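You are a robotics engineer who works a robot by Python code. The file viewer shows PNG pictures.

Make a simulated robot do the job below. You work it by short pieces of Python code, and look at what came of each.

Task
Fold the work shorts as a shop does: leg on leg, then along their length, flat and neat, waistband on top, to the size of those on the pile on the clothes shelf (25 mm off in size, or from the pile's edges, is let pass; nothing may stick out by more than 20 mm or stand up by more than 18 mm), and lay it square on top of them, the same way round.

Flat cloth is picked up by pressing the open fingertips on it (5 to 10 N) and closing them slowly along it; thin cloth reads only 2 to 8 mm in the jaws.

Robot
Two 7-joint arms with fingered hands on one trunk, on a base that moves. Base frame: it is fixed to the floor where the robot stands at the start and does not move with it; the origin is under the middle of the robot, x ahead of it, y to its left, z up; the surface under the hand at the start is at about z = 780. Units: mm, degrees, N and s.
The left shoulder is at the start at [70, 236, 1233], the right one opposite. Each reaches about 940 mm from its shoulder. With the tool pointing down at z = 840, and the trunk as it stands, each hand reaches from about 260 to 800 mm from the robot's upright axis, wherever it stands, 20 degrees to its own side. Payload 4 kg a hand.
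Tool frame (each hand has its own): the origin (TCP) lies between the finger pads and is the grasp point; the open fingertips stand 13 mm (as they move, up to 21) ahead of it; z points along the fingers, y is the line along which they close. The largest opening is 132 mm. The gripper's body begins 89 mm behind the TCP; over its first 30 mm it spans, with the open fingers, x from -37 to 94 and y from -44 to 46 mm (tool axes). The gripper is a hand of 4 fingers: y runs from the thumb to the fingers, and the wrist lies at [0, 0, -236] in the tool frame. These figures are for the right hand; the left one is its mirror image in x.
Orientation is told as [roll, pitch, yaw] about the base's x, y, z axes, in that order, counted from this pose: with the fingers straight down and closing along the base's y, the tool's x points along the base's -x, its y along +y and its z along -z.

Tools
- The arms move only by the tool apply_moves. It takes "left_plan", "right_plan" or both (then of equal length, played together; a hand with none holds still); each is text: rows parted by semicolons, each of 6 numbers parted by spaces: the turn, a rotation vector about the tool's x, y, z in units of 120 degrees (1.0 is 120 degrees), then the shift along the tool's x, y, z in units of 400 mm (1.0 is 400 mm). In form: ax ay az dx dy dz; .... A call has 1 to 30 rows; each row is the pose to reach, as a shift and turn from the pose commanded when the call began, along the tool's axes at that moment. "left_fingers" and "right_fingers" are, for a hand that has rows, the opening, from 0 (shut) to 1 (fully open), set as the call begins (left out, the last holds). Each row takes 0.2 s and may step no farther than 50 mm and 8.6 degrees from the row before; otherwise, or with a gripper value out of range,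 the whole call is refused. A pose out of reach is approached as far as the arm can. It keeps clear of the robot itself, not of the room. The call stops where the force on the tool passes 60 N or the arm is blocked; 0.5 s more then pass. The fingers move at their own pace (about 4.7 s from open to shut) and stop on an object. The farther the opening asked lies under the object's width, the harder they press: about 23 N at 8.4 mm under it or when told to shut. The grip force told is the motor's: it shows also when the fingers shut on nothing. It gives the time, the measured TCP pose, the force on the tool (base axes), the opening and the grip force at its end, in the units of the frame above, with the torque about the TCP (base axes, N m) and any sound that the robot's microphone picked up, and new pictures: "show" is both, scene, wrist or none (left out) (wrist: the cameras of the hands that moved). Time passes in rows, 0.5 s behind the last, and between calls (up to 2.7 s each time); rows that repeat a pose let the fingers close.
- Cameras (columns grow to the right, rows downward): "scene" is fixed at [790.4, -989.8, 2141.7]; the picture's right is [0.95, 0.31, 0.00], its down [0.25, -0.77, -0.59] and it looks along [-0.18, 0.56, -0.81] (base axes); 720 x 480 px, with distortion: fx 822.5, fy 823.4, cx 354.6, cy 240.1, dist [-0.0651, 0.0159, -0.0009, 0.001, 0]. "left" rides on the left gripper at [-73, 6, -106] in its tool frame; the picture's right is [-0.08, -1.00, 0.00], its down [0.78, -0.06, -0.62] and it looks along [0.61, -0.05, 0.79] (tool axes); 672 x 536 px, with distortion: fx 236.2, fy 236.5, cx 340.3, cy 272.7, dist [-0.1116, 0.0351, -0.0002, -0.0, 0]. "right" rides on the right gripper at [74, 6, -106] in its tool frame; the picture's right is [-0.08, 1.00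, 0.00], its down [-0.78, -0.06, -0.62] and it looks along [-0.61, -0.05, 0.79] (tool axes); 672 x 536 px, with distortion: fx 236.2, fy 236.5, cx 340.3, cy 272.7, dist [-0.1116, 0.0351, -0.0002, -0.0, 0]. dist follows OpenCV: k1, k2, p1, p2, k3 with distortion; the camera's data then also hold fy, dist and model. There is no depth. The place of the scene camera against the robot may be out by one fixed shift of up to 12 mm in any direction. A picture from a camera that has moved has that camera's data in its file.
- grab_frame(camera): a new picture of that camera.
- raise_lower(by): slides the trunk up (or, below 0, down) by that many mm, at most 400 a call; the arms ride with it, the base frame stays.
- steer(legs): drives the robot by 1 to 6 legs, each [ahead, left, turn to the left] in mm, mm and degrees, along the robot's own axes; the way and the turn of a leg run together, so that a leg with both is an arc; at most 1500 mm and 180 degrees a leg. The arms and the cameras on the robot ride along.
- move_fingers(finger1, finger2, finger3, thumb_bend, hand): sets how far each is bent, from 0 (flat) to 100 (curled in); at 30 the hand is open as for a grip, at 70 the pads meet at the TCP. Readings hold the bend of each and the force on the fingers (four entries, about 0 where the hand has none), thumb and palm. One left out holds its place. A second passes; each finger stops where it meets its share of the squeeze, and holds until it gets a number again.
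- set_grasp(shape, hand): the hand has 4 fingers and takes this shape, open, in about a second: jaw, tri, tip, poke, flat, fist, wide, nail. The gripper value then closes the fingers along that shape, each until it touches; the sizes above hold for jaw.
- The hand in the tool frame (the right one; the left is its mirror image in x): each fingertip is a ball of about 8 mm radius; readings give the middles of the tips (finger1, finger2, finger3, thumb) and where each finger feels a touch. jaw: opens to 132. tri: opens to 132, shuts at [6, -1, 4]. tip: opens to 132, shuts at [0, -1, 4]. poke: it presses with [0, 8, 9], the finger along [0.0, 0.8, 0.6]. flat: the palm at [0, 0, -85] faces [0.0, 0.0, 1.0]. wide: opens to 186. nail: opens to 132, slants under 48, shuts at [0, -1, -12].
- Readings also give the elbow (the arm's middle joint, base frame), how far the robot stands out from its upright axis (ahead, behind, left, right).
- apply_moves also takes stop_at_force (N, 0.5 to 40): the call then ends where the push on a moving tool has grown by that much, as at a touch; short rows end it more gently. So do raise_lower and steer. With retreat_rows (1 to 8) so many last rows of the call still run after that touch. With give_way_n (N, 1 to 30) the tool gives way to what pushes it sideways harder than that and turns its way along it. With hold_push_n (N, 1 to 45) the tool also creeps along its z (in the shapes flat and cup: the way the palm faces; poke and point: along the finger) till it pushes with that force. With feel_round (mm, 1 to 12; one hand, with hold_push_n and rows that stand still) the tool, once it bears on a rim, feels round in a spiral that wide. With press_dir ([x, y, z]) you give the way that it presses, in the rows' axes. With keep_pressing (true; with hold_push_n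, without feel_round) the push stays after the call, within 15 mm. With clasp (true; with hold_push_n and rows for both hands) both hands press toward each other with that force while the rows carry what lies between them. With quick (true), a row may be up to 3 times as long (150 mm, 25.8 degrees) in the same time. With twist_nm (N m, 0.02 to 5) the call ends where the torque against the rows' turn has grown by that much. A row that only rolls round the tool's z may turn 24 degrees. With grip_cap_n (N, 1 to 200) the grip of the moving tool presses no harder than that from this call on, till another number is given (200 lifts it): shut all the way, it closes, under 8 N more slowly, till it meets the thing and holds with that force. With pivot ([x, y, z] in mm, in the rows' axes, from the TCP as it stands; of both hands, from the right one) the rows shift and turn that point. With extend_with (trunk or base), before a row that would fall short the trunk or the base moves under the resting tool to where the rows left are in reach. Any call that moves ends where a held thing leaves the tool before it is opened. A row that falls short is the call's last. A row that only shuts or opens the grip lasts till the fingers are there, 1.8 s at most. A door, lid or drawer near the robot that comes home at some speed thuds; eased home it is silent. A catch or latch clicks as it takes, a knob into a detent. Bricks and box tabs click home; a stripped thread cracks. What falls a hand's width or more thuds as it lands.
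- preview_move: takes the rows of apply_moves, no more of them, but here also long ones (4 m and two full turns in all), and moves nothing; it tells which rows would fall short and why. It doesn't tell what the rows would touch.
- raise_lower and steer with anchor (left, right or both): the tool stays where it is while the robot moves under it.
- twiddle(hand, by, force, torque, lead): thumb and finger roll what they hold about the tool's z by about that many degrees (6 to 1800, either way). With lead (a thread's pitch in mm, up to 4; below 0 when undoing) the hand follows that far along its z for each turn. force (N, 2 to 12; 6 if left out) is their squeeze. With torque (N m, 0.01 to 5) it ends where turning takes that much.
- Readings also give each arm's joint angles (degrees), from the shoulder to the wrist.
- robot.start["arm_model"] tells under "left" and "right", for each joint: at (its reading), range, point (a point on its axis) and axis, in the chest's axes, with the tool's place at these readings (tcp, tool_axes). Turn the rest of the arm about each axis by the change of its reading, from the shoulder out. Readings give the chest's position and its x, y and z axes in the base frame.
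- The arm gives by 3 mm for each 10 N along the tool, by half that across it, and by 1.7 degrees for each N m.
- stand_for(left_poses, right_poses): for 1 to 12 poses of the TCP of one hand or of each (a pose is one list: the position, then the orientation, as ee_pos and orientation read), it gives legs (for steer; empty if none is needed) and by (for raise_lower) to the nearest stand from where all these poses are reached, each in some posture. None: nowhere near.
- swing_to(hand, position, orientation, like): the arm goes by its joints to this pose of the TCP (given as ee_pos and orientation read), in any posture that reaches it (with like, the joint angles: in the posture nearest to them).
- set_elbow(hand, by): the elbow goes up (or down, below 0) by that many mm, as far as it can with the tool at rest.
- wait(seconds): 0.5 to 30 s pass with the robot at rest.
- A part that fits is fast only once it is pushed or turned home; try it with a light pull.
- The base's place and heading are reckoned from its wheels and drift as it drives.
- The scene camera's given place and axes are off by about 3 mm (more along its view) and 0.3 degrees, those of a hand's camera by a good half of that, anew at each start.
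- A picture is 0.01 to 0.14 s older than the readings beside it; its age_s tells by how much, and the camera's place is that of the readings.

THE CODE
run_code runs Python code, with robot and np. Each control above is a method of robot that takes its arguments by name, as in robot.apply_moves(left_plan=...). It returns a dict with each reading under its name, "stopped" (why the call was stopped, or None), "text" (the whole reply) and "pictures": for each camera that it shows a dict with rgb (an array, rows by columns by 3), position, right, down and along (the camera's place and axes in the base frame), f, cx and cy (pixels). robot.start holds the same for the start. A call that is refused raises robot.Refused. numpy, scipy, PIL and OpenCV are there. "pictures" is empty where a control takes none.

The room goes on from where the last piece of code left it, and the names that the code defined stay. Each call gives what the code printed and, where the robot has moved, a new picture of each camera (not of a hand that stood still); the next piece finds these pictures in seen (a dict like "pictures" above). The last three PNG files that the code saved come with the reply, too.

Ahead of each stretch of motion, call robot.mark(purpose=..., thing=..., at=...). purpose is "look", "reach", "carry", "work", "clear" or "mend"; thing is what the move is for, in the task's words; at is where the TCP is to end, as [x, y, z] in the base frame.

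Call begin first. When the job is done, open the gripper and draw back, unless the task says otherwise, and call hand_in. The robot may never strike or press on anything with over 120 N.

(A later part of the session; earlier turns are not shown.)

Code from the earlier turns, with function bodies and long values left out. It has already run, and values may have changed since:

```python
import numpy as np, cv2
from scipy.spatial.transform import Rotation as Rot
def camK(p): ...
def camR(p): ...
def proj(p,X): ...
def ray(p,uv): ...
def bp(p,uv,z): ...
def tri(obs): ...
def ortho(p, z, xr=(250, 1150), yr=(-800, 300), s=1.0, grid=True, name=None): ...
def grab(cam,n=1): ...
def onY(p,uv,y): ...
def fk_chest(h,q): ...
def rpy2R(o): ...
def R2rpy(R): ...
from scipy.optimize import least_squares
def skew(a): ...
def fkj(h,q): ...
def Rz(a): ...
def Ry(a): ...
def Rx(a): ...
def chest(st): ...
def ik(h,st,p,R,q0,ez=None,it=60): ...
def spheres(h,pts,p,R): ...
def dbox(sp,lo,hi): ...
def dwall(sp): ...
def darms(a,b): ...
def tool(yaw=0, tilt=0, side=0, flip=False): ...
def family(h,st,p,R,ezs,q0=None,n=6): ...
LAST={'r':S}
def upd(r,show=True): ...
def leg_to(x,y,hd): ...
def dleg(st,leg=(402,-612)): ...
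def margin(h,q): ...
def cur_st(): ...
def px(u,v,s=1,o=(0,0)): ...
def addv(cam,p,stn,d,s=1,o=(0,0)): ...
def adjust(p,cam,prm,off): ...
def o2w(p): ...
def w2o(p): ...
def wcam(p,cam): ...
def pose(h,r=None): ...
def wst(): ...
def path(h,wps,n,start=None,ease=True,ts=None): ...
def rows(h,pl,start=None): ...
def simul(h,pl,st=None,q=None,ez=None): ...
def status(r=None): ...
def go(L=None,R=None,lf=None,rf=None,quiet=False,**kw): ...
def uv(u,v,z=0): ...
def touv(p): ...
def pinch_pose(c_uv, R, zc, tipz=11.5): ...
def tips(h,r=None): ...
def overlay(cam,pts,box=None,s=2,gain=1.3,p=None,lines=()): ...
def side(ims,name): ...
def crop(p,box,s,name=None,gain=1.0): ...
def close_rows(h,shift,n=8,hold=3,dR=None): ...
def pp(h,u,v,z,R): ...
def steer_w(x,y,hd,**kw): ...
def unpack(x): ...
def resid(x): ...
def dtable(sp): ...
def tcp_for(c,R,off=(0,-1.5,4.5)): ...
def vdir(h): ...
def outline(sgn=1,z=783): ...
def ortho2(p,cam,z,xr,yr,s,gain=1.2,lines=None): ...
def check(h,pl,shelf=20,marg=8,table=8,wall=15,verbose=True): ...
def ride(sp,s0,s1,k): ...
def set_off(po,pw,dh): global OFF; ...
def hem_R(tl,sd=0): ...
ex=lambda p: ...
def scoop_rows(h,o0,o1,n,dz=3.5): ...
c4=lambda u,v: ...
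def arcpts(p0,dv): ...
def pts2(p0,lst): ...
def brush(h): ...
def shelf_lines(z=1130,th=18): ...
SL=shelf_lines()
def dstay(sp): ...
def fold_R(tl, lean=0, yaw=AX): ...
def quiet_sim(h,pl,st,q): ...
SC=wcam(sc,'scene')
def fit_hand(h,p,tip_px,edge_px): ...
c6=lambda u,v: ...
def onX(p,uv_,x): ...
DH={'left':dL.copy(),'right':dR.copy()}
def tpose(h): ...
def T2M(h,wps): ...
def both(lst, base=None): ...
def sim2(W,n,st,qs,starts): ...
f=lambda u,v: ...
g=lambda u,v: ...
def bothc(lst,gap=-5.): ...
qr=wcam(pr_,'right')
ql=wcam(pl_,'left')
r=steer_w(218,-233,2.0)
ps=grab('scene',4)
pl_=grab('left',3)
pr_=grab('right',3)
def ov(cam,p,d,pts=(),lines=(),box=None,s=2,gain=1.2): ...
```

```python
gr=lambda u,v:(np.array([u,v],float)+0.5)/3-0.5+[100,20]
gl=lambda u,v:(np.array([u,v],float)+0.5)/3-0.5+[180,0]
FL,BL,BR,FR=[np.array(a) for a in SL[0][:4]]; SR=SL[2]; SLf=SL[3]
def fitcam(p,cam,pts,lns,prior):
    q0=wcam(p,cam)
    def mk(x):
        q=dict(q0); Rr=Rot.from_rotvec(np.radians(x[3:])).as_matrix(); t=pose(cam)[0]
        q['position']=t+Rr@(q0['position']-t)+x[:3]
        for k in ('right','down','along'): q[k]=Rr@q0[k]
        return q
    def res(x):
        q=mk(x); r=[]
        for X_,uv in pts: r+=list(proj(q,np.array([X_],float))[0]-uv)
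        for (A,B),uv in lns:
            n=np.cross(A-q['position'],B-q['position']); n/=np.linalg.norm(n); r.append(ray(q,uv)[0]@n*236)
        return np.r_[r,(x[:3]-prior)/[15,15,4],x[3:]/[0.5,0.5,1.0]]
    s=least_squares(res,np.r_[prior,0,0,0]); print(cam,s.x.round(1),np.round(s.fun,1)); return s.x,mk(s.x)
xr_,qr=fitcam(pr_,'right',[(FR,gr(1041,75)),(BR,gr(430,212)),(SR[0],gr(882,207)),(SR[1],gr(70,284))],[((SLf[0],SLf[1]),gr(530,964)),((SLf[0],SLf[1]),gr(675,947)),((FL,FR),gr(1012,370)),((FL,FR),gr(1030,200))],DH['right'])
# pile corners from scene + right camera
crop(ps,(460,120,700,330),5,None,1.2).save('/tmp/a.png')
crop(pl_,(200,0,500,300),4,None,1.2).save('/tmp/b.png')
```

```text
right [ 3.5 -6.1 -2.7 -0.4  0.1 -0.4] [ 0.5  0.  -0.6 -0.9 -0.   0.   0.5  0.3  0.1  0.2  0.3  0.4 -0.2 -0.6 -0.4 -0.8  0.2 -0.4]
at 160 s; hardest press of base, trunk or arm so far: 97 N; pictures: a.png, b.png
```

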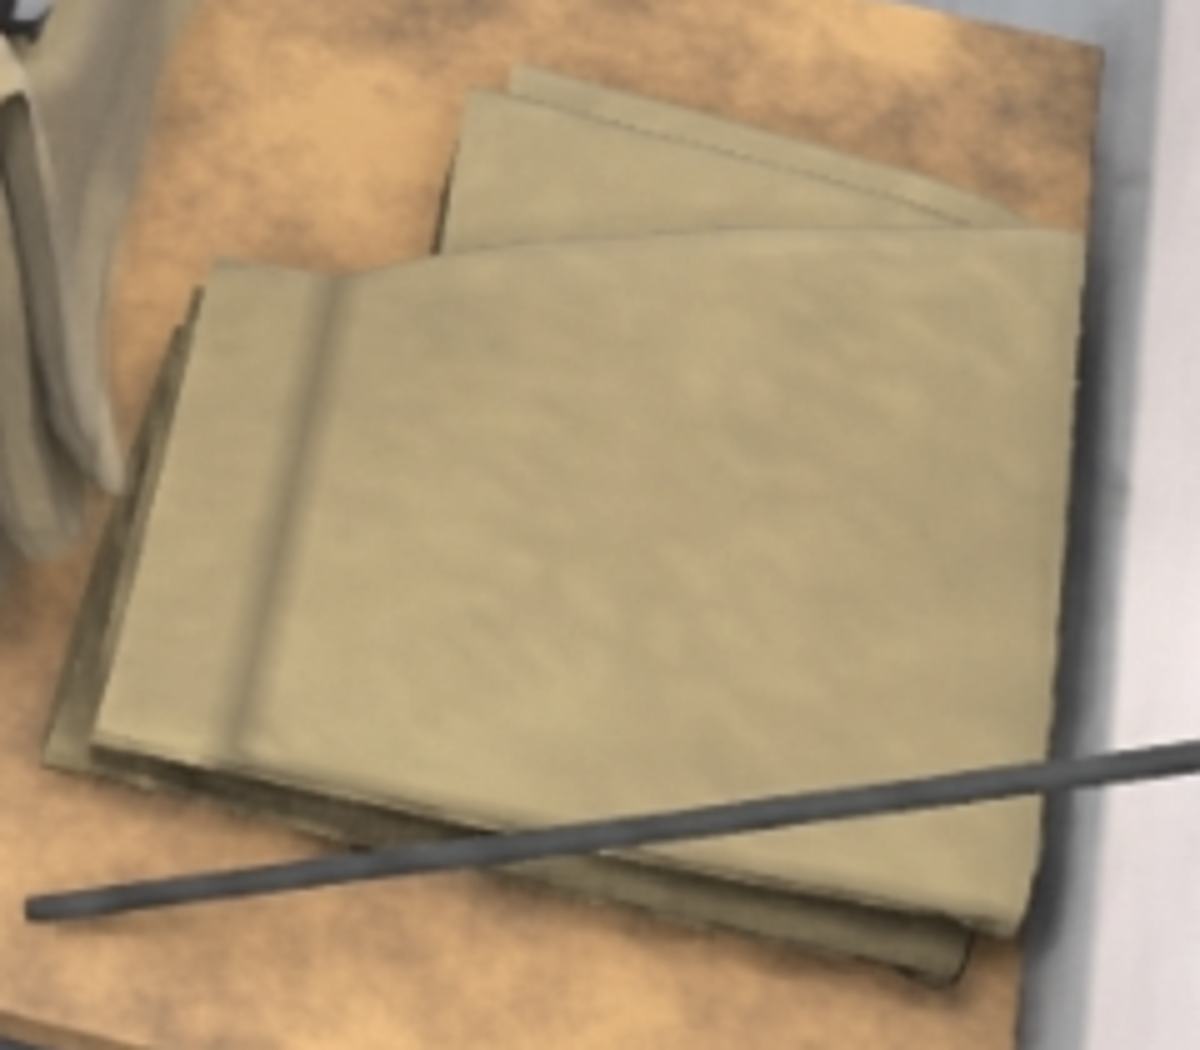

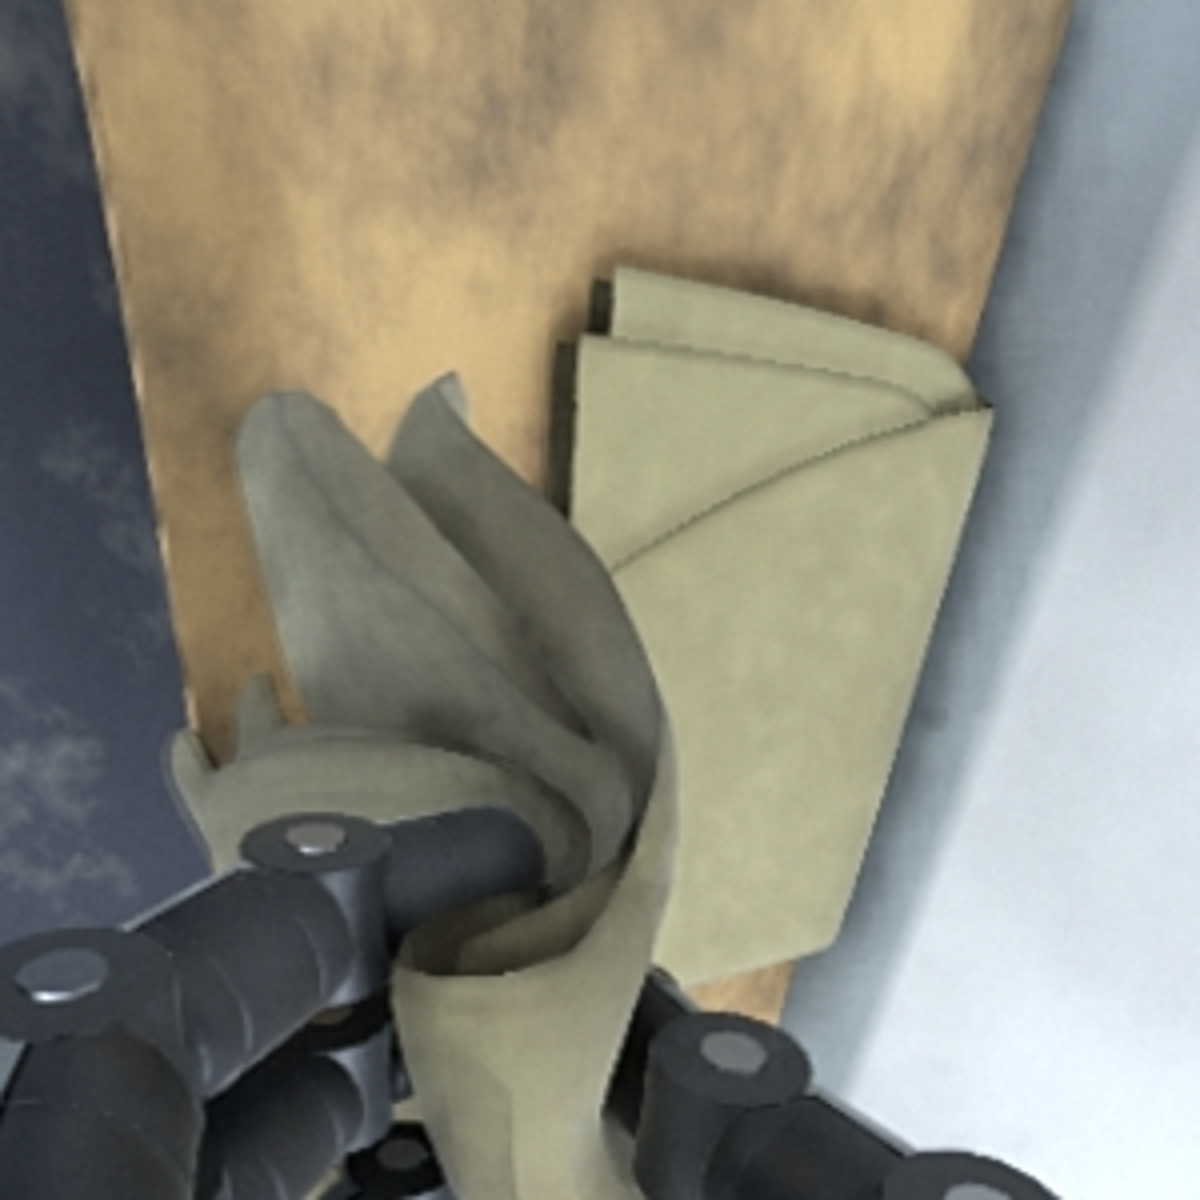

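```python
gs=lambda u,v:(np.array([u,v],float)+0.5)/5-0.5+[460,120]
gl4=lambda u,v:(np.array([u,v],float)+0.5)/4-0.5+[200,0]
def mkcam(p,cam,x,t=None):
    q0=wcam(p,cam); q=dict(q0); Rr=Rot.from_rotvec(np.radians(x[3:6])).as_matrix(); t=pose(cam)[0] if t is None else t
    q['position']=t+Rr@(q0['position']-t)+x[:3]
    for k in ('right','down','along'): q[k]=Rr@q0[k]
    return q
obs={'foldL':dict(s=gs(1083,232),l=gl4(992,410)),'hemL':dict(s=gs(468,92),l=gl4(582,336)),'hemL_low':dict(s=gs(515,66),l=gl4(617,267)),
     'foldR':dict(s=gs(1020,920),l=gl4(833,943),r=gr(439,381)),'waistR':dict(s=gs(97,735),r=gr(848,332)),'waistR_low':dict(s=gs(45,760),r=gr(888,330))}
names=list(obs); X0=np.array([bp(SC,obs[n]['s'],1155)[0] for n in names])
def lineres(q,A,B,uv):
    n=np.cross(A-q['position'],B-q['position']); n/=np.linalg.norm(n); return ray(q,uv)[0]@n*236
def res(x):
    qr=mkcam(pr_,'right',x[:6]); ql=mkcam(pl_,'left',x[6:12]); P=x[12:].reshape(-1,3); r=[]
    for X_,uv in [(FR,gr(1041,75)),(BR,gr(430,212)),(SR[0],gr(882,207)),(SR[1],gr(70,284))]: r+=list(proj(qr,np.array([X_]))[0]-uv)
    for (A,B),uv in [(SLf,gr(530,964)),(SLf,gr(675,947)),((FL,FR),gr(1012,370)),((FL,FR),gr(1030,200))]: r.append(lineres(qr,A,B,uv))
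    for (A,B),uv in [((FL,FR),gl4(70,10)),((FL,FR),gl4(140,390)),((FL,FR),gl4(190,700)),((BL,BR),gl4(1072,5)),((BL,BR),gl4(975,350)),((BL,BR),gl4(782,1015))]: r.append(lineres(ql,A,B,uv))
    for n,X_ in zip(names,P):
        for k,q in (('s',SC),('l',ql),('r',qr)):
            if k in obs[n]: r+=list((proj(q,X_[None])[0]-obs[n][k])*(1.5 if k=='s' else 1))
    return np.r_[r,(x[:3]-DH['right'])/[15,15,4],x[3:6]/[.5,.5,1],(x[6:9]-DH['left'])/[15,15,4],x[9:12]/[.5,.5,1]]
s=least_squares(res,np.r_[DH['right'],0,0,0,DH['left'],0,0,0,X0.ravel()])
print('R',s.x[:6].round(1),'L',s.x[6:12].round(1)); print(np.round(s.fun,1))
PILE=dict(zip(names,s.x[12:].reshape(-1,3)))
for n in names: print(n,PILE[n].round(1))
qr=mkcam(pr_,'right',s.x[:6]); ql=mkcam(pl_,'left',s.x[6:12]); fitx=s.x.copy()
print('waistL',bp(SC,gs(215,262),PILE['waistR'][2]).round())
print('true TCPs',pose('right')[0]+s.x[:3],pose('left')[0]+s.x[6:9])
```

```text
R [ 3.3 -6.1 -2.7 -0.4  0.  -0.4] L [ 12.6 -11.9  -1.2   0.2   0.2  -0.4]
[ 0.5  0.  -0.5 -1.  -0.   0.   0.6  0.2  0.   0.1  0.3  0.4  0.6  0.3 -0.   0.2 -0.9 -0.4 -0.4  0.4  0.9 -0.2  0.5 -0.2 -0.6  0.2  0.2 -0.1 -0.2  0.1 -0.1
  0.2 -0.3  0.  -0.5  0.5 -0.2  0.1 -0.3  0.1  0.3 -0.1  0.4 -0.2 -0.2 -0.6 -0.4 -0.8  0.1 -0.4 -0.1 -0.4 -0.9  0.3  0.4 -0.4]
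foldL [1012.   -16.5 1159.7]
hemL [ 815.6  -10.  1152.6]
hemL_low [ 828.2    8.9 1149.8]
foldR [1017.6 -282.5 1159.7]
waistR [ 756.  -298.6 1156.5]
waistR_low [ 743.2 -298.9 1138.4]
waistL [[ 751. -112. 1157.]]
true TCPs [ 686.8 -247.2 1386.7] [ 684.6  -77.4 1385. ]
at 160 s; hardest press of base, trunk or arm so far: 97 N; pictures: none, as the robot has not moved
```

```python
DH['right']=fitx[:3].copy(); DH['left']=fitx[6:9].copy()
ps=grab('scene',1); pl_=grab('left',1); pr_=grab('right',1)
qr=mkcam(pr_,'right',fitx[:6]); ql=mkcam(pl_,'left',fitx[6:12])
g45=lambda u,v:(np.array([u,v],float)+0.5)/4.5-0.5+[370,0]
for nm,o in (('waistR',[(SC,g45(290,1125)),(qr,gr(1015,378))]),('foldR',[(SC,g45(428,622)),(qr,gr(583,492))]),('foldR2',[(SC,g45(280,650)),(qr,gr(745,358))]),('hemL',[(SC,g45(642,420)),(ql,gl4(455,374))]),('foldL',[(SC,g45(480,42)),(ql,gl4(400,962))])):
    X_,e=tri(o); print(nm,X_.round(),np.round(e,1))
for z in (1145,1160): print('waistL',bp(ql,gl4(185,730),z).round(),bp(ql,gl4(262,675),z).round(),'hem2',bp(ql,gl4(280,392),z+40).round())
print('legR',[bp(SC,g45(510,982),z).round() for z in (1190,1205,1220)],[bp(SC,g45(440,1040),z).round() for z in (1190,1205,1220)])
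print(tpose('right')[0],tpose('left')[0])
crop(ps,(400,0,520,270),4.5,None,1.3).save('/tmp/a.png')
```

```text
waistR [ 686. -281. 1145.] [0.3 0.3]
foldR [ 705. -287. 1398.] [0.1 0.1]
foldR2 [ 672. -307. 1399.] [3.9 3.9]
hemL [ 736.  -16. 1235.] [0.2 0.2]
foldL [ 661.  -48. 1402.] [4.3 4.3]
waistL [[ 681. -127. 1145.]] [[ 709. -111. 1145.]] hem2 [[ 710.  -26. 1185.]]
waistL [[ 679. -121. 1160.]] [[ 705. -106. 1160.]] hem2 [[ 706.  -24. 1200.]]
legR [array([[ 744., -236., 1190.]]), array([[ 744., -248., 1205.]]), array([[ 745., -260., 1220.]])] [array([[ 727., -266., 1190.]]), array([[ 728., -278., 1205.]]), array([[ 729., -289., 1220.]])]
[ 686.8 -247.2 1386.7] [ 684.6  -77.4 1385. ]
at 161 s; hardest press of base, trunk or arm so far: 97 N; pictures: a.png
```

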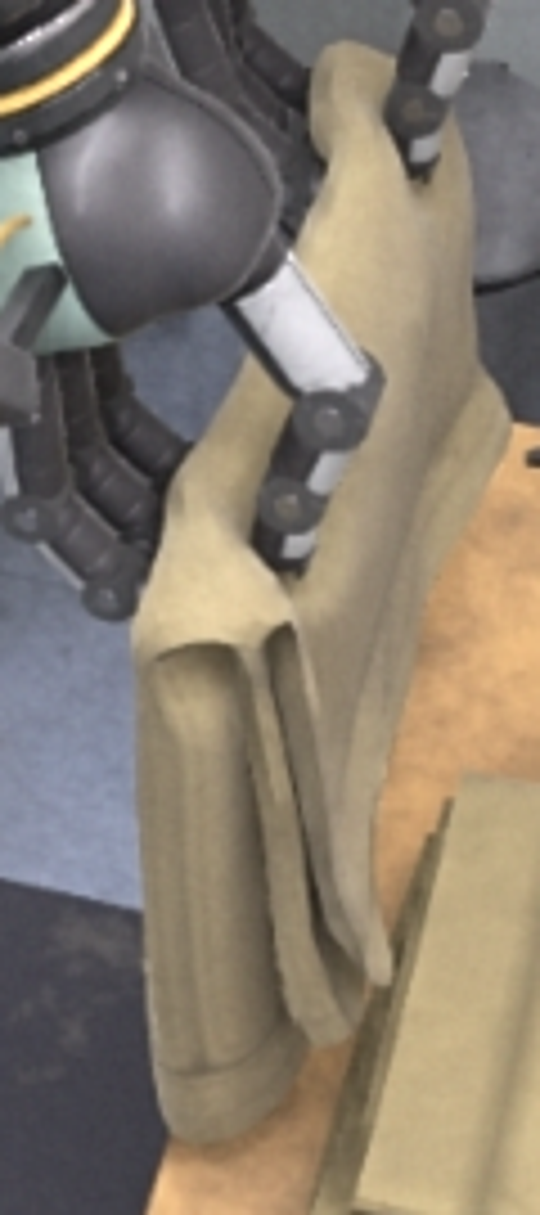

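```python
p,R=tpose('right')
for nm,a,b in (('thumb mid',(465,420),(422,822)),('thumb dist',(422,508),(610,712)),('f1 mid',(158,518),(1128,652)),('f1 dist',(240,600),(945,552))):
    X_,e=tri([(SC,g45(*a)),(qr,gr(*b))]); print(nm,X_.round(),np.round(e,1),'tool',(R.T@(X_-p)).round(1))
crop(pr_,(180,150,520,440),3.5,None,1.6).save('/tmp/b.png')
```

```text
thumb mid [ 703. -255. 1442.] [0.7 0.7] tool [ 11.7 -41.5 -38.9]
thumb dist [ 695. -257. 1410.] [0.2 0.2] tool [ 11.8 -18.9 -15.1]
f1 mid [ 627. -278. 1405.] [1.2 1.2] tool [ 32.5  43.2 -43.3]
f1 dist [ 653. -279. 1382.] [1.4 1.4] tool [ 32.1  32.5 -11.3]
at 161 s; hardest press of base, trunk or arm so far: 97 N; pictures: b.png
```

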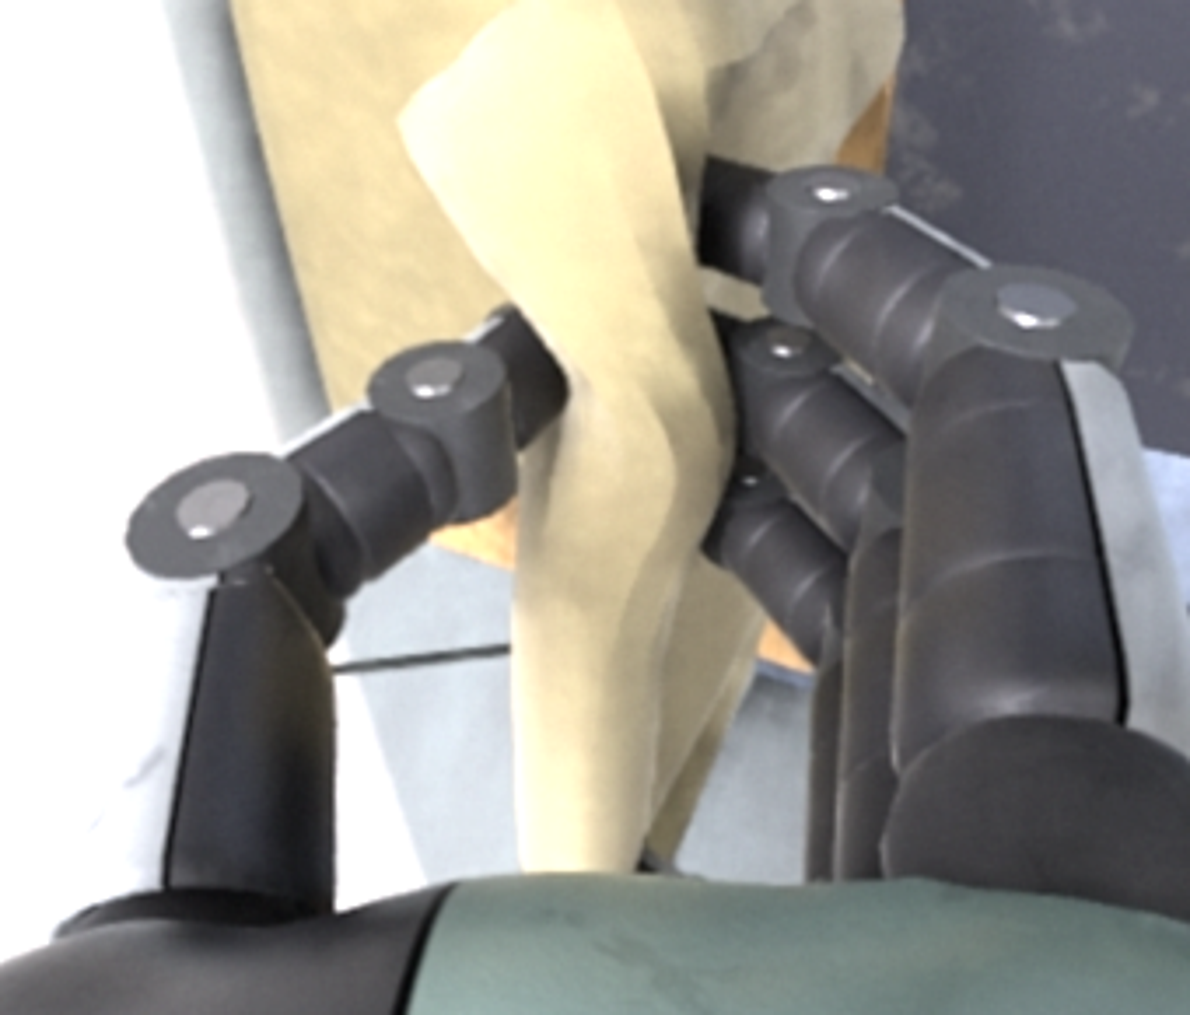

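```python
pR,_=tpose('right'); pL,_=tpose('left'); dLR=pL-pR
def lay(lst):
    # (x, y, z of the right TCP, tilt, extra gap)
    return {'right':[(np.array([x,y,z],float),fold_R(tl,-5,1.8)) for x,y,z,tl,g_ in lst],
            'left':[(np.array([x-4,y+dLR[1]+g_,z-2],float),fold_R(tl,-5,1.8)) for x,y,z,tl,g_ in lst]}
LAY1=[(706,-247,1368,30,0.5),(765,-244,1320,29,1.5),(850,-236,1263,27,3)]
LAY2=[(950,-225,1205,25,5),(975,-222,1194,24,5)]
qn={h:np.array(LAST['r'][h+'_joint angles']) for h in ('left','right')}
qs,e=sim2(lay(LAY1),14,wst(),qn,{h:tpose(h) for h in qn}); qs2,e2=sim2(lay(LAY2),10,wst(),qs,e)
B=lay(LAY1+LAY2); W={h:path(h,T2M(h,B[h]),24) for h in B}
print(robot.preview_move(left_plan=rows('left',W['left']),right_plan=rows('right',W['right']))['text'])
```

```text
left margin 5 err 0 stay/pile/wall [127.6 116.3 164.7] [ 126.   37. -122.  112.  -58.   -1.  -18.] elbow [ 535.  196. 1612.]
   right margin 12 err 0 stay/pile/wall [110.2 118.3 165. ] [ 127.    2. -123.   95.  -62.    8.    2.] elbow [ 598. -447. 1653.]
   left margin 21 err 0 stay/pile/wall [18.1 48.6 36.5] [ 112.   25. -126.   78.  -49.    8.  -34.] elbow [ 599.  134. 1559.]
   right margin 12 err 0 stay/pile/wall [31.8 50.6 36.8] [ 111.  -11. -135.   55.  -55.   19.  -17.] elbow [ 631. -375. 1555.]
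every row is in reach
left fingertips at the last pose, as now bent (base frame): [[934.0, -17.0, 1184.0], [933.0, -41.0, 1182.0], [941.0, -63.0, 1187.0], [952.0, -40.0, 1194.0]]
right fingertips at the last pose, as now bent (base frame): [[938.0, -245.0, 1184.0], [941.0, -222.0, 1183.0], [945.0, -199.0, 1185.0], [960.0, -221.0, 1196.0]]
at 161 s; hardest press of base, trunk or arm so far: 97 N; pictures: scene
```

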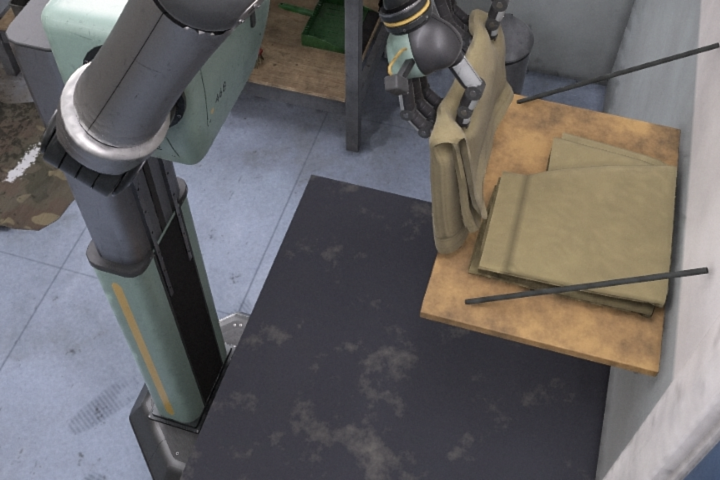

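```python
B=lay(LAY1); W={h:path(h,T2M(h,B[h]),13) for h in B}
robot.mark(purpose="carry",thing="folded work shorts",at=[float(v) for v in w2o([975,-222,1194])])
r=go(W['left'],W['right'])
ps=grab('scene',2); crop(ps,(420,40,700,330),4,None,1.25).save('/tmp/a.png')
```

```text
t 164.0 stopped: None stance [ 232.9 -239.5    2.  1454.4]
  left [ 835.2  -51.8 1261.4] rpy [-27.2   4.5  89.5] F [-0.2, -0.3, -1.0] open 3.6 grip 23.8 elbow [ 534.  196. 1613.] shelf 145 q [ 126.   37. -122.  112.  -58.   -2.  -18.]
      tips [[-23.5, 10.1, 3.2], [0.8, 11.7, 5.7], [23.1, 2.9, 5.5], [0.0, -9.3, 3.5]] ff [0.0, 0.0, 0.0, 0.0, 0.0, 0.1]
  right [ 848.8 -230.1 1265.1] rpy [-27.3   4.6  89.4] F [0.5, -0.5, -0.4] open 19.7 grip 0.1 elbow [ 596. -449. 1652.] shelf 148 q [ 127.    2. -122.   96.  -63.    7.    2.]
      tips [[23.2, 21.0, 6.4], [-0.9, 17.2, 5.9], [-22.8, 11.7, 3.6], [0.0, -4.7, 2.2]] ff [0.0, 0.0, 0.0, 0.0, 0.0, 0.1]
   >> ["left joints allow a turn about the tool's z of: [160.0, -190.0]", "right joints allow a turn about the tool's z of: [180.0, -180.0]", 'hardest press of base, trunk or arm so far: 97 N', 'stops so far: 1']
at 164 s; hardest press of base, trunk or arm so far: 97 N; pictures: scene, right, left, a.png
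```

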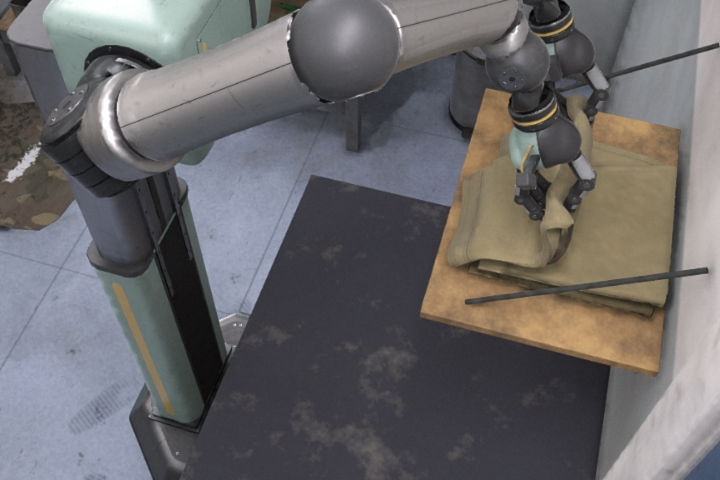

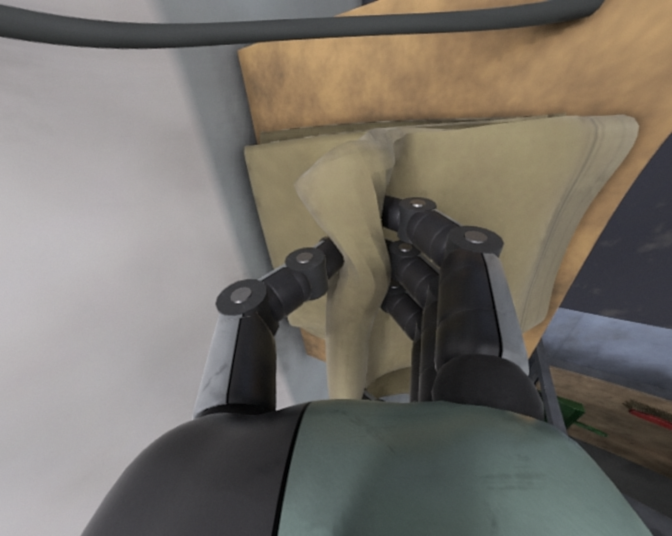

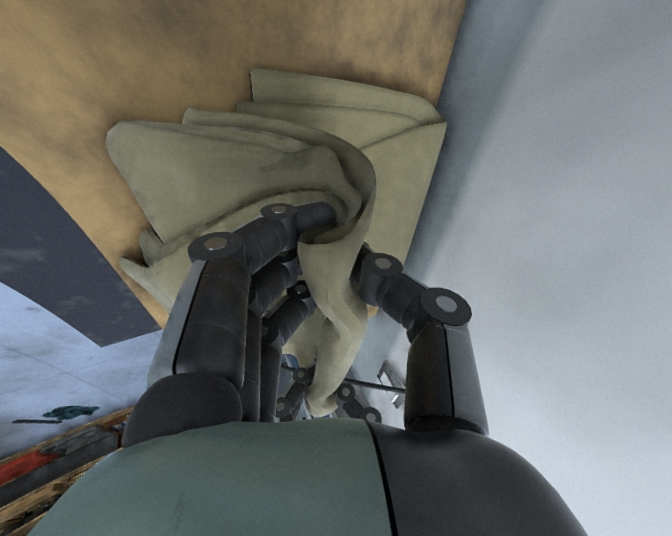

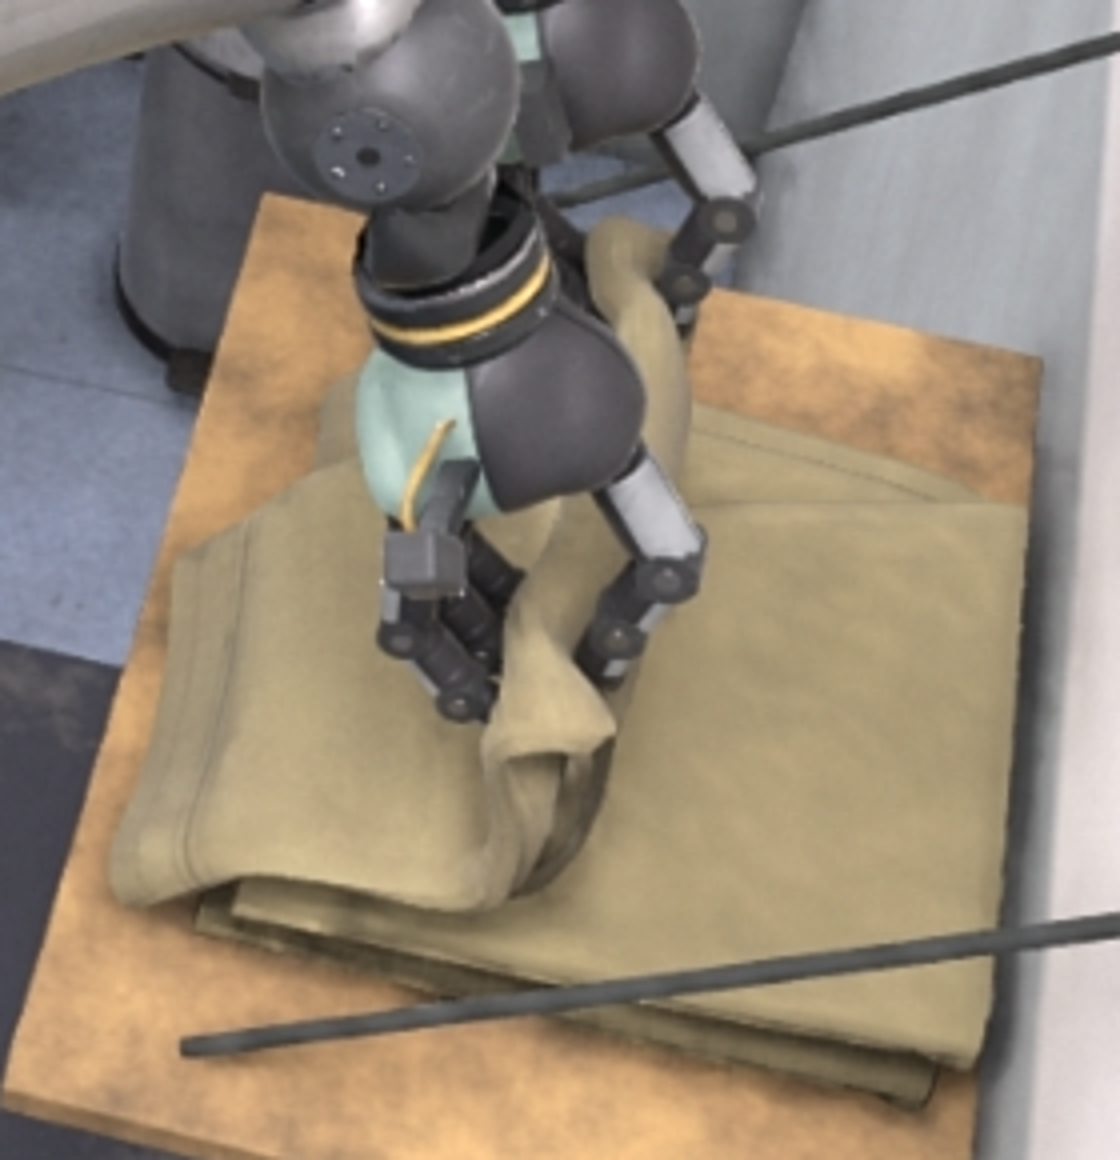

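```python
pl_=grab('left',2); pr_=grab('right',2); ps=grab('scene',2)
PO=[PILE['waistR'],PILE['foldR'],PILE['foldL'],PILE['hemL'],np.array([815,-100,1155.]),np.array([751,-112,1157.]),PILE['waistR']]
ov('right',pr_,DH['right'],lines=SL+[PO],box=(200,0,672,380),s=2.5).save('/tmp/b.png')
ov('left',pl_,DH['left'],lines=SL+[PO],box=(60,0,500,380),s=2.5).save('/tmp/c.png')
ortho2(ps,'scene',1165,(660,1050),(-360,60),2.5,lines=[PO]).save('/tmp/a.png')
```

```text
at 164 s; hardest press of base, trunk or arm so far: 97 N; pictures: b.png, c.png, a.png
```

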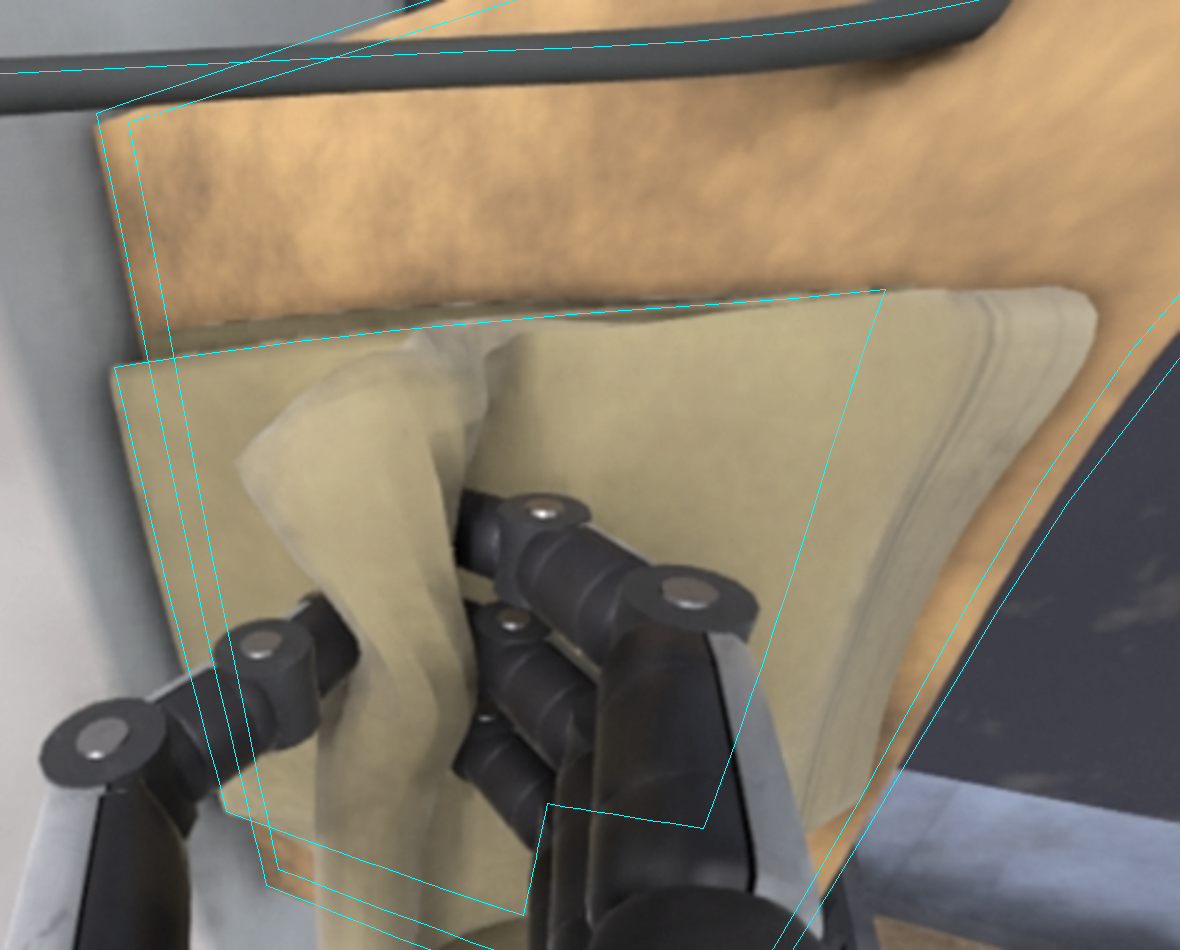

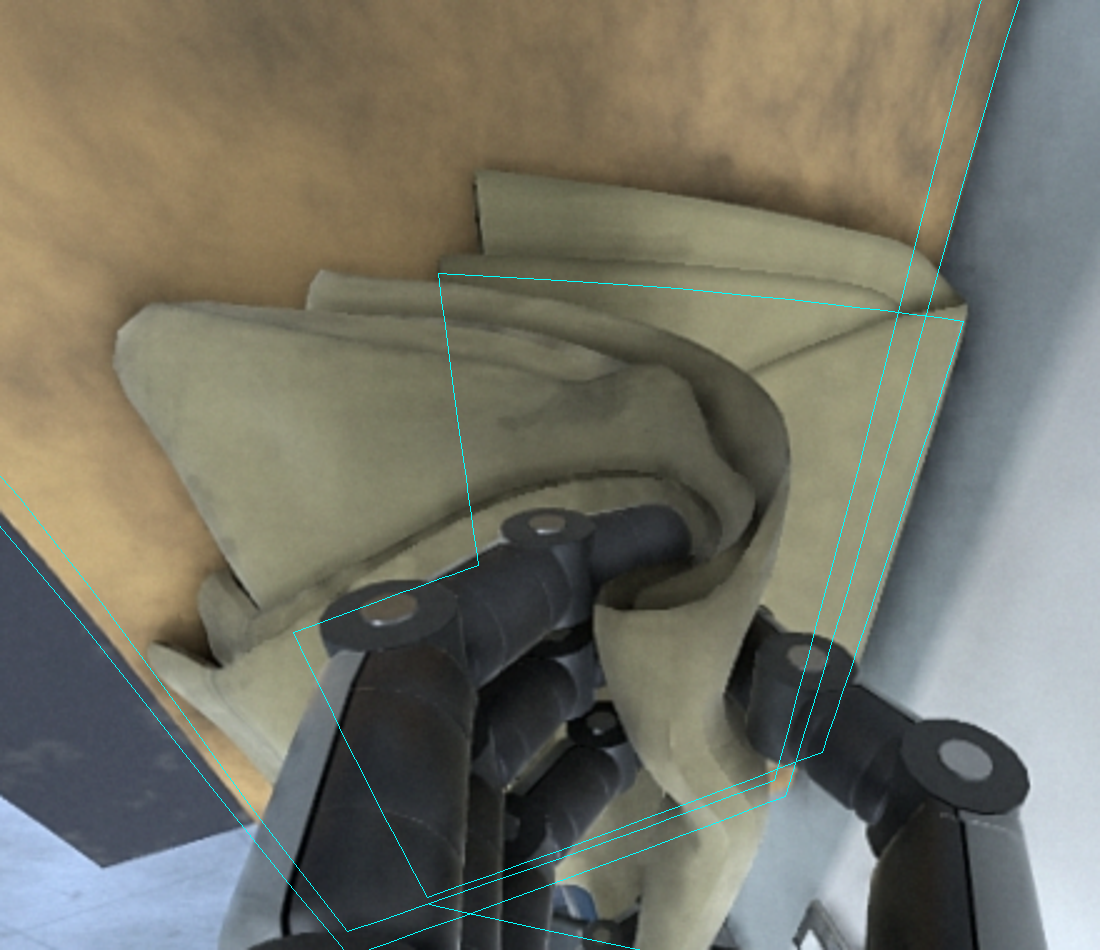

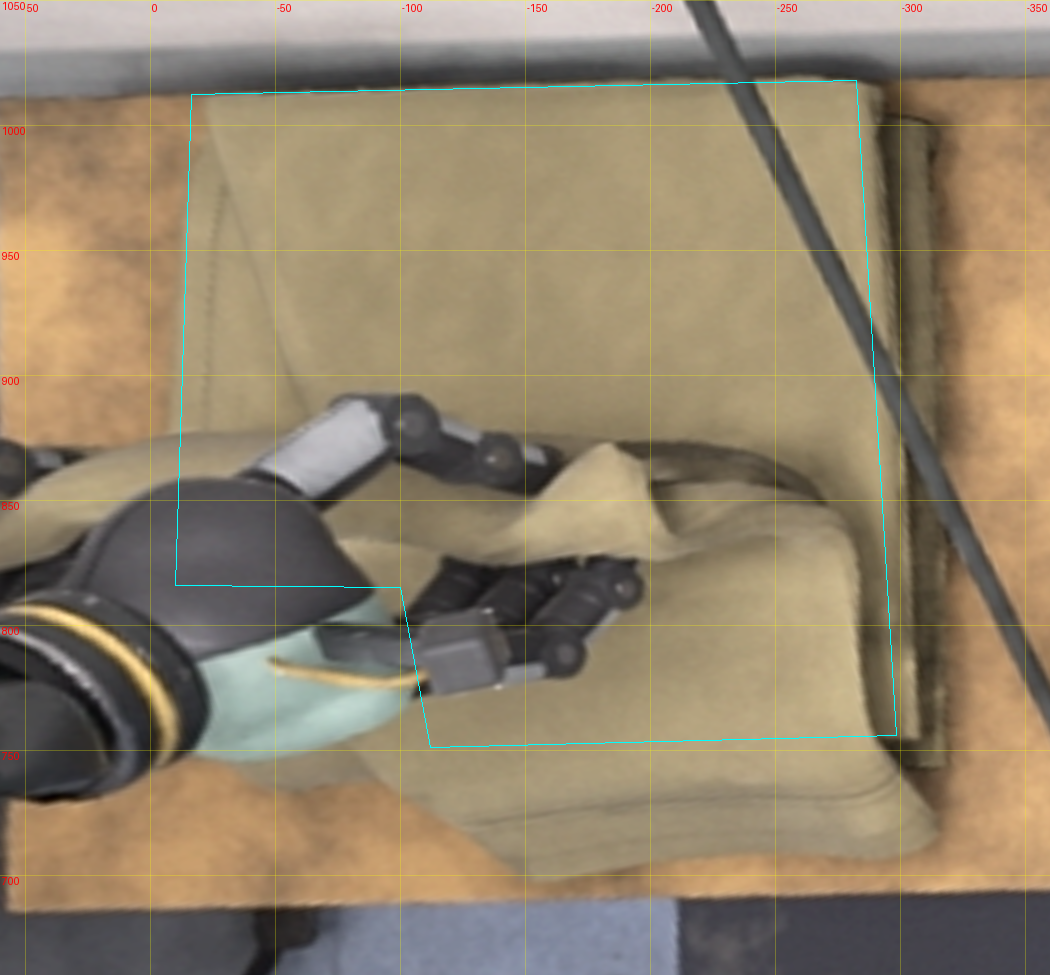

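```python
h25=lambda u,v,o:(np.array([u,v],float)+0.5)/2.5-0.5+o
xr_,qr=fitcam(pr_,'right',[(PILE['foldR'],h25(110,369,[200,0])),(BR,h25(96,126,[200,0]))],[(SR,h25(10,86,[200,0])),(SR,h25(400,68,[200,0])),(SR,h25(800,38,[200,0])),((FL,FR),h25(1175,302,[200,0])),((FL,FR),h25(905,757,[200,0])),((PILE['foldL'],PILE['foldR']),h25(178,660,[200,0]))],DH['right'])
xl_,ql=fitcam(pl_,'left',[(PILE['foldL'],h25(967,305,[60,0])),(PILE['hemL'],h25(443,256,[60,0])),(PILE['hemL_low'],h25(477,171,[60,0]))],[((BL,BR),h25(1022,3,[60,0])),((FL,FR),h25(3,525,[60,0])),((FL,FR),h25(250,818,[60,0])),((PILE['foldL'],PILE['foldR']),h25(868,635,[60,0]))],DH['left'])
print(pose('right')[0]+xr_[:3],pose('left')[0]+xl_[:3])
```

```text
right [-2.5 -5.4 -2.  -0.7 -0.3 -0.4] [ 0.3  1.1 -0.8 -0.2 -0.3 -0.7  0.6 -1.2  1.8 -1.1 -0.4  0.   0.2 -1.4 -0.7 -0.4]
left [ 10.6 -16.   -1.1  -0.   -0.1  -0.6] [ 1.3  0.1 -0.7  0.4  0.5 -0.1 -0.9  0.9 -0.8 -0.8 -0.1 -0.3  0.  -0.  -0.2 -0.6]
[ 846.3 -235.6 1263.1] [ 845.7  -67.8 1260.3]
at 164 s; hardest press of base, trunk or arm so far: 97 N; pictures: none, as the robot has not moved
```

```python
DH['right']=np.array([-1.,-5.4,-2.2]); DH['left']=np.array([10.6,-16,-1.1]); dLR=np.array([0,171.,0])
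LAY2=[(940,-226,1212,25,-1),(974,-222,1196,24,0)]
qn={h:np.array(LAST['r'][h+'_joint angles']) for h in ('left','right')}
qs,e=sim2(lay(LAY2),12,wst(),qn,{h:tpose(h) for h in qn})
B=lay(LAY2); W={h:path(h,T2M(h,B[h]),12) for h in B}
t=robot.preview_move(left_plan=rows('left',W['left']),right_plan=rows('right',W['right']))['text']; print(t.split('\n')[0])
if t.startswith('every row'):
    r=go(W['left'],W['right'])
    ps=grab('scene',2); crop(ps,(440,60,720,340),4,None,1.25).save('/tmp/a.png')
```

```text
left margin 21 err 0 stay/pile/wall [22.4 50.6 37.6] [ 112.   25. -126.   78.  -49.    8.  -34.] elbow [ 599.  133. 1559.]
   right margin 12 err 0 stay/pile/wall [32.9 52.6 37.8] [ 110.  -11. -135.   54.  -55.   20.  -18.] elbow [ 632. -374. 1552.]
every row is in reach
t 166.9 stopped: None stance [ 232.8 -239.5    2.  1455.5]
  left [ 959.2  -34.8 1195.2] rpy [-24.1   4.7  89.7] F [-0.9, -0.7, -0.3] open 3.6 grip 23.3 elbow [ 595.  137. 1563.] shelf 80 q [ 112.   26. -126.   79.  -49.    8.  -34.]
      tips [[-23.5, 10.1, 3.2], [0.8, 11.7, 5.7], [23.1, 2.9, 5.5], [0.0, -9.3, 3.5]] ff [0.1, 0.0, 0.0, 0.0, 0.0, 0.0]
  right [ 974.1 -216.3 1198.6] rpy [-23.9   4.2  90. ] F [-1.0, -0.7, 0.9] open 19.7 grip 0.0 elbow [ 636. -389. 1543.] shelf 83 q [ 108.   -8. -126.   54.  -62.   13.  -24.]
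      tips [[23.2, 21.0, 6.4], [-0.9, 17.2, 5.9], [-22.8, 11.7, 3.6], [0.0, -4.7, 2.2]] ff [0.1, 0.0, 0.0, 0.0, 0.0, 0.0]
   >> ["left joints allow a turn about the tool's z of: [150.0, -230.0]", "right joints allow a turn about the tool's z of: [230.0, -160.0]", 'hardest press of base, trunk or arm so far: 97 N', 'stops so far: 1']
at 167 s; hardest press of base, trunk or arm so far: 97 N; pictures: scene, right, left, a.png
```

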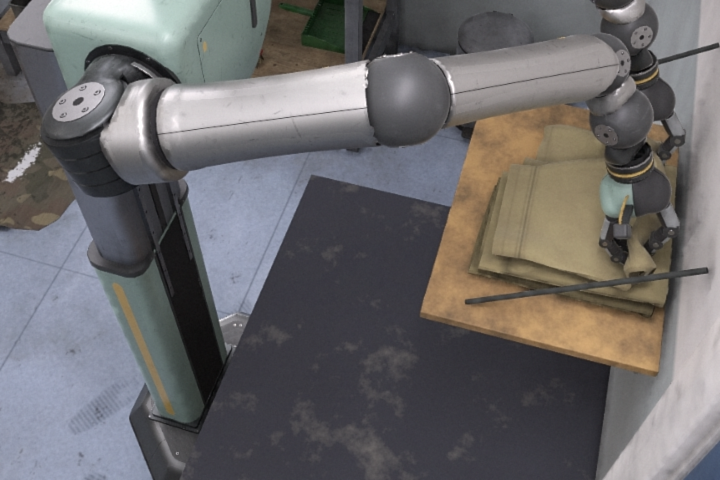

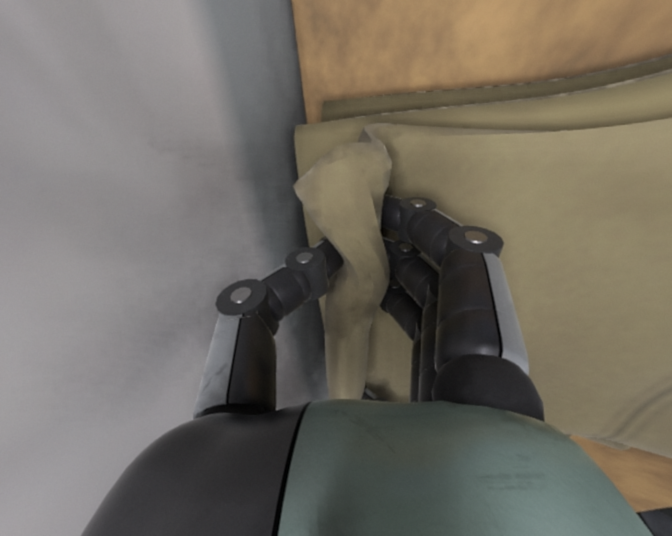

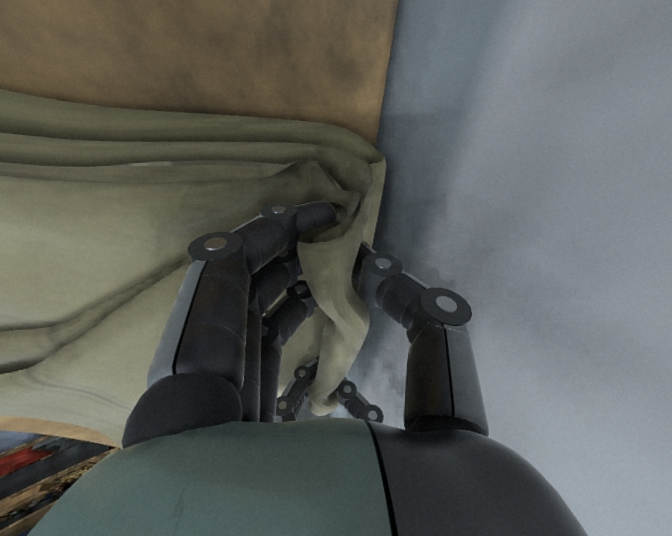

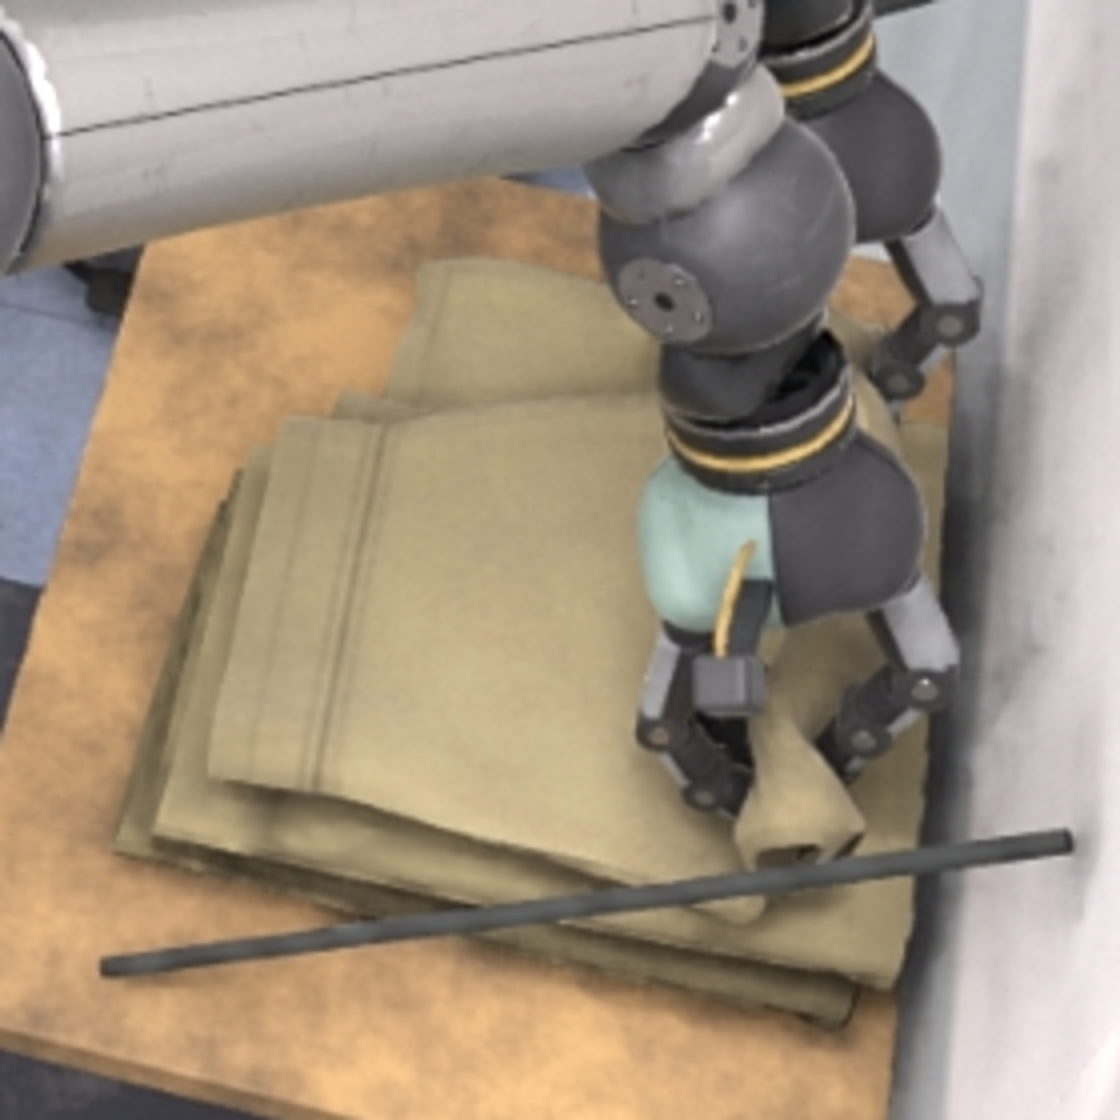

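```python
pl_=grab('left',3); pr_=grab('right',3); ps=grab('scene',3)
ov('right',pr_,DH['right'],lines=SL+[PO],box=(230,20,672,520),s=2.3,gain=1.5).save('/tmp/b.png')
ov('left',pl_,DH['left'],lines=SL+[PO],box=(0,40,460,480),s=2.5,gain=1.7).save('/tmp/c.png')
ortho2(ps,'scene',1170,(700,1050),(-340,50),2.8,lines=[PO]).save('/tmp/a.png')
```

```text
at 167 s; hardest press of base, trunk or arm so far: 97 N; pictures: b.png, c.png, a.png
```

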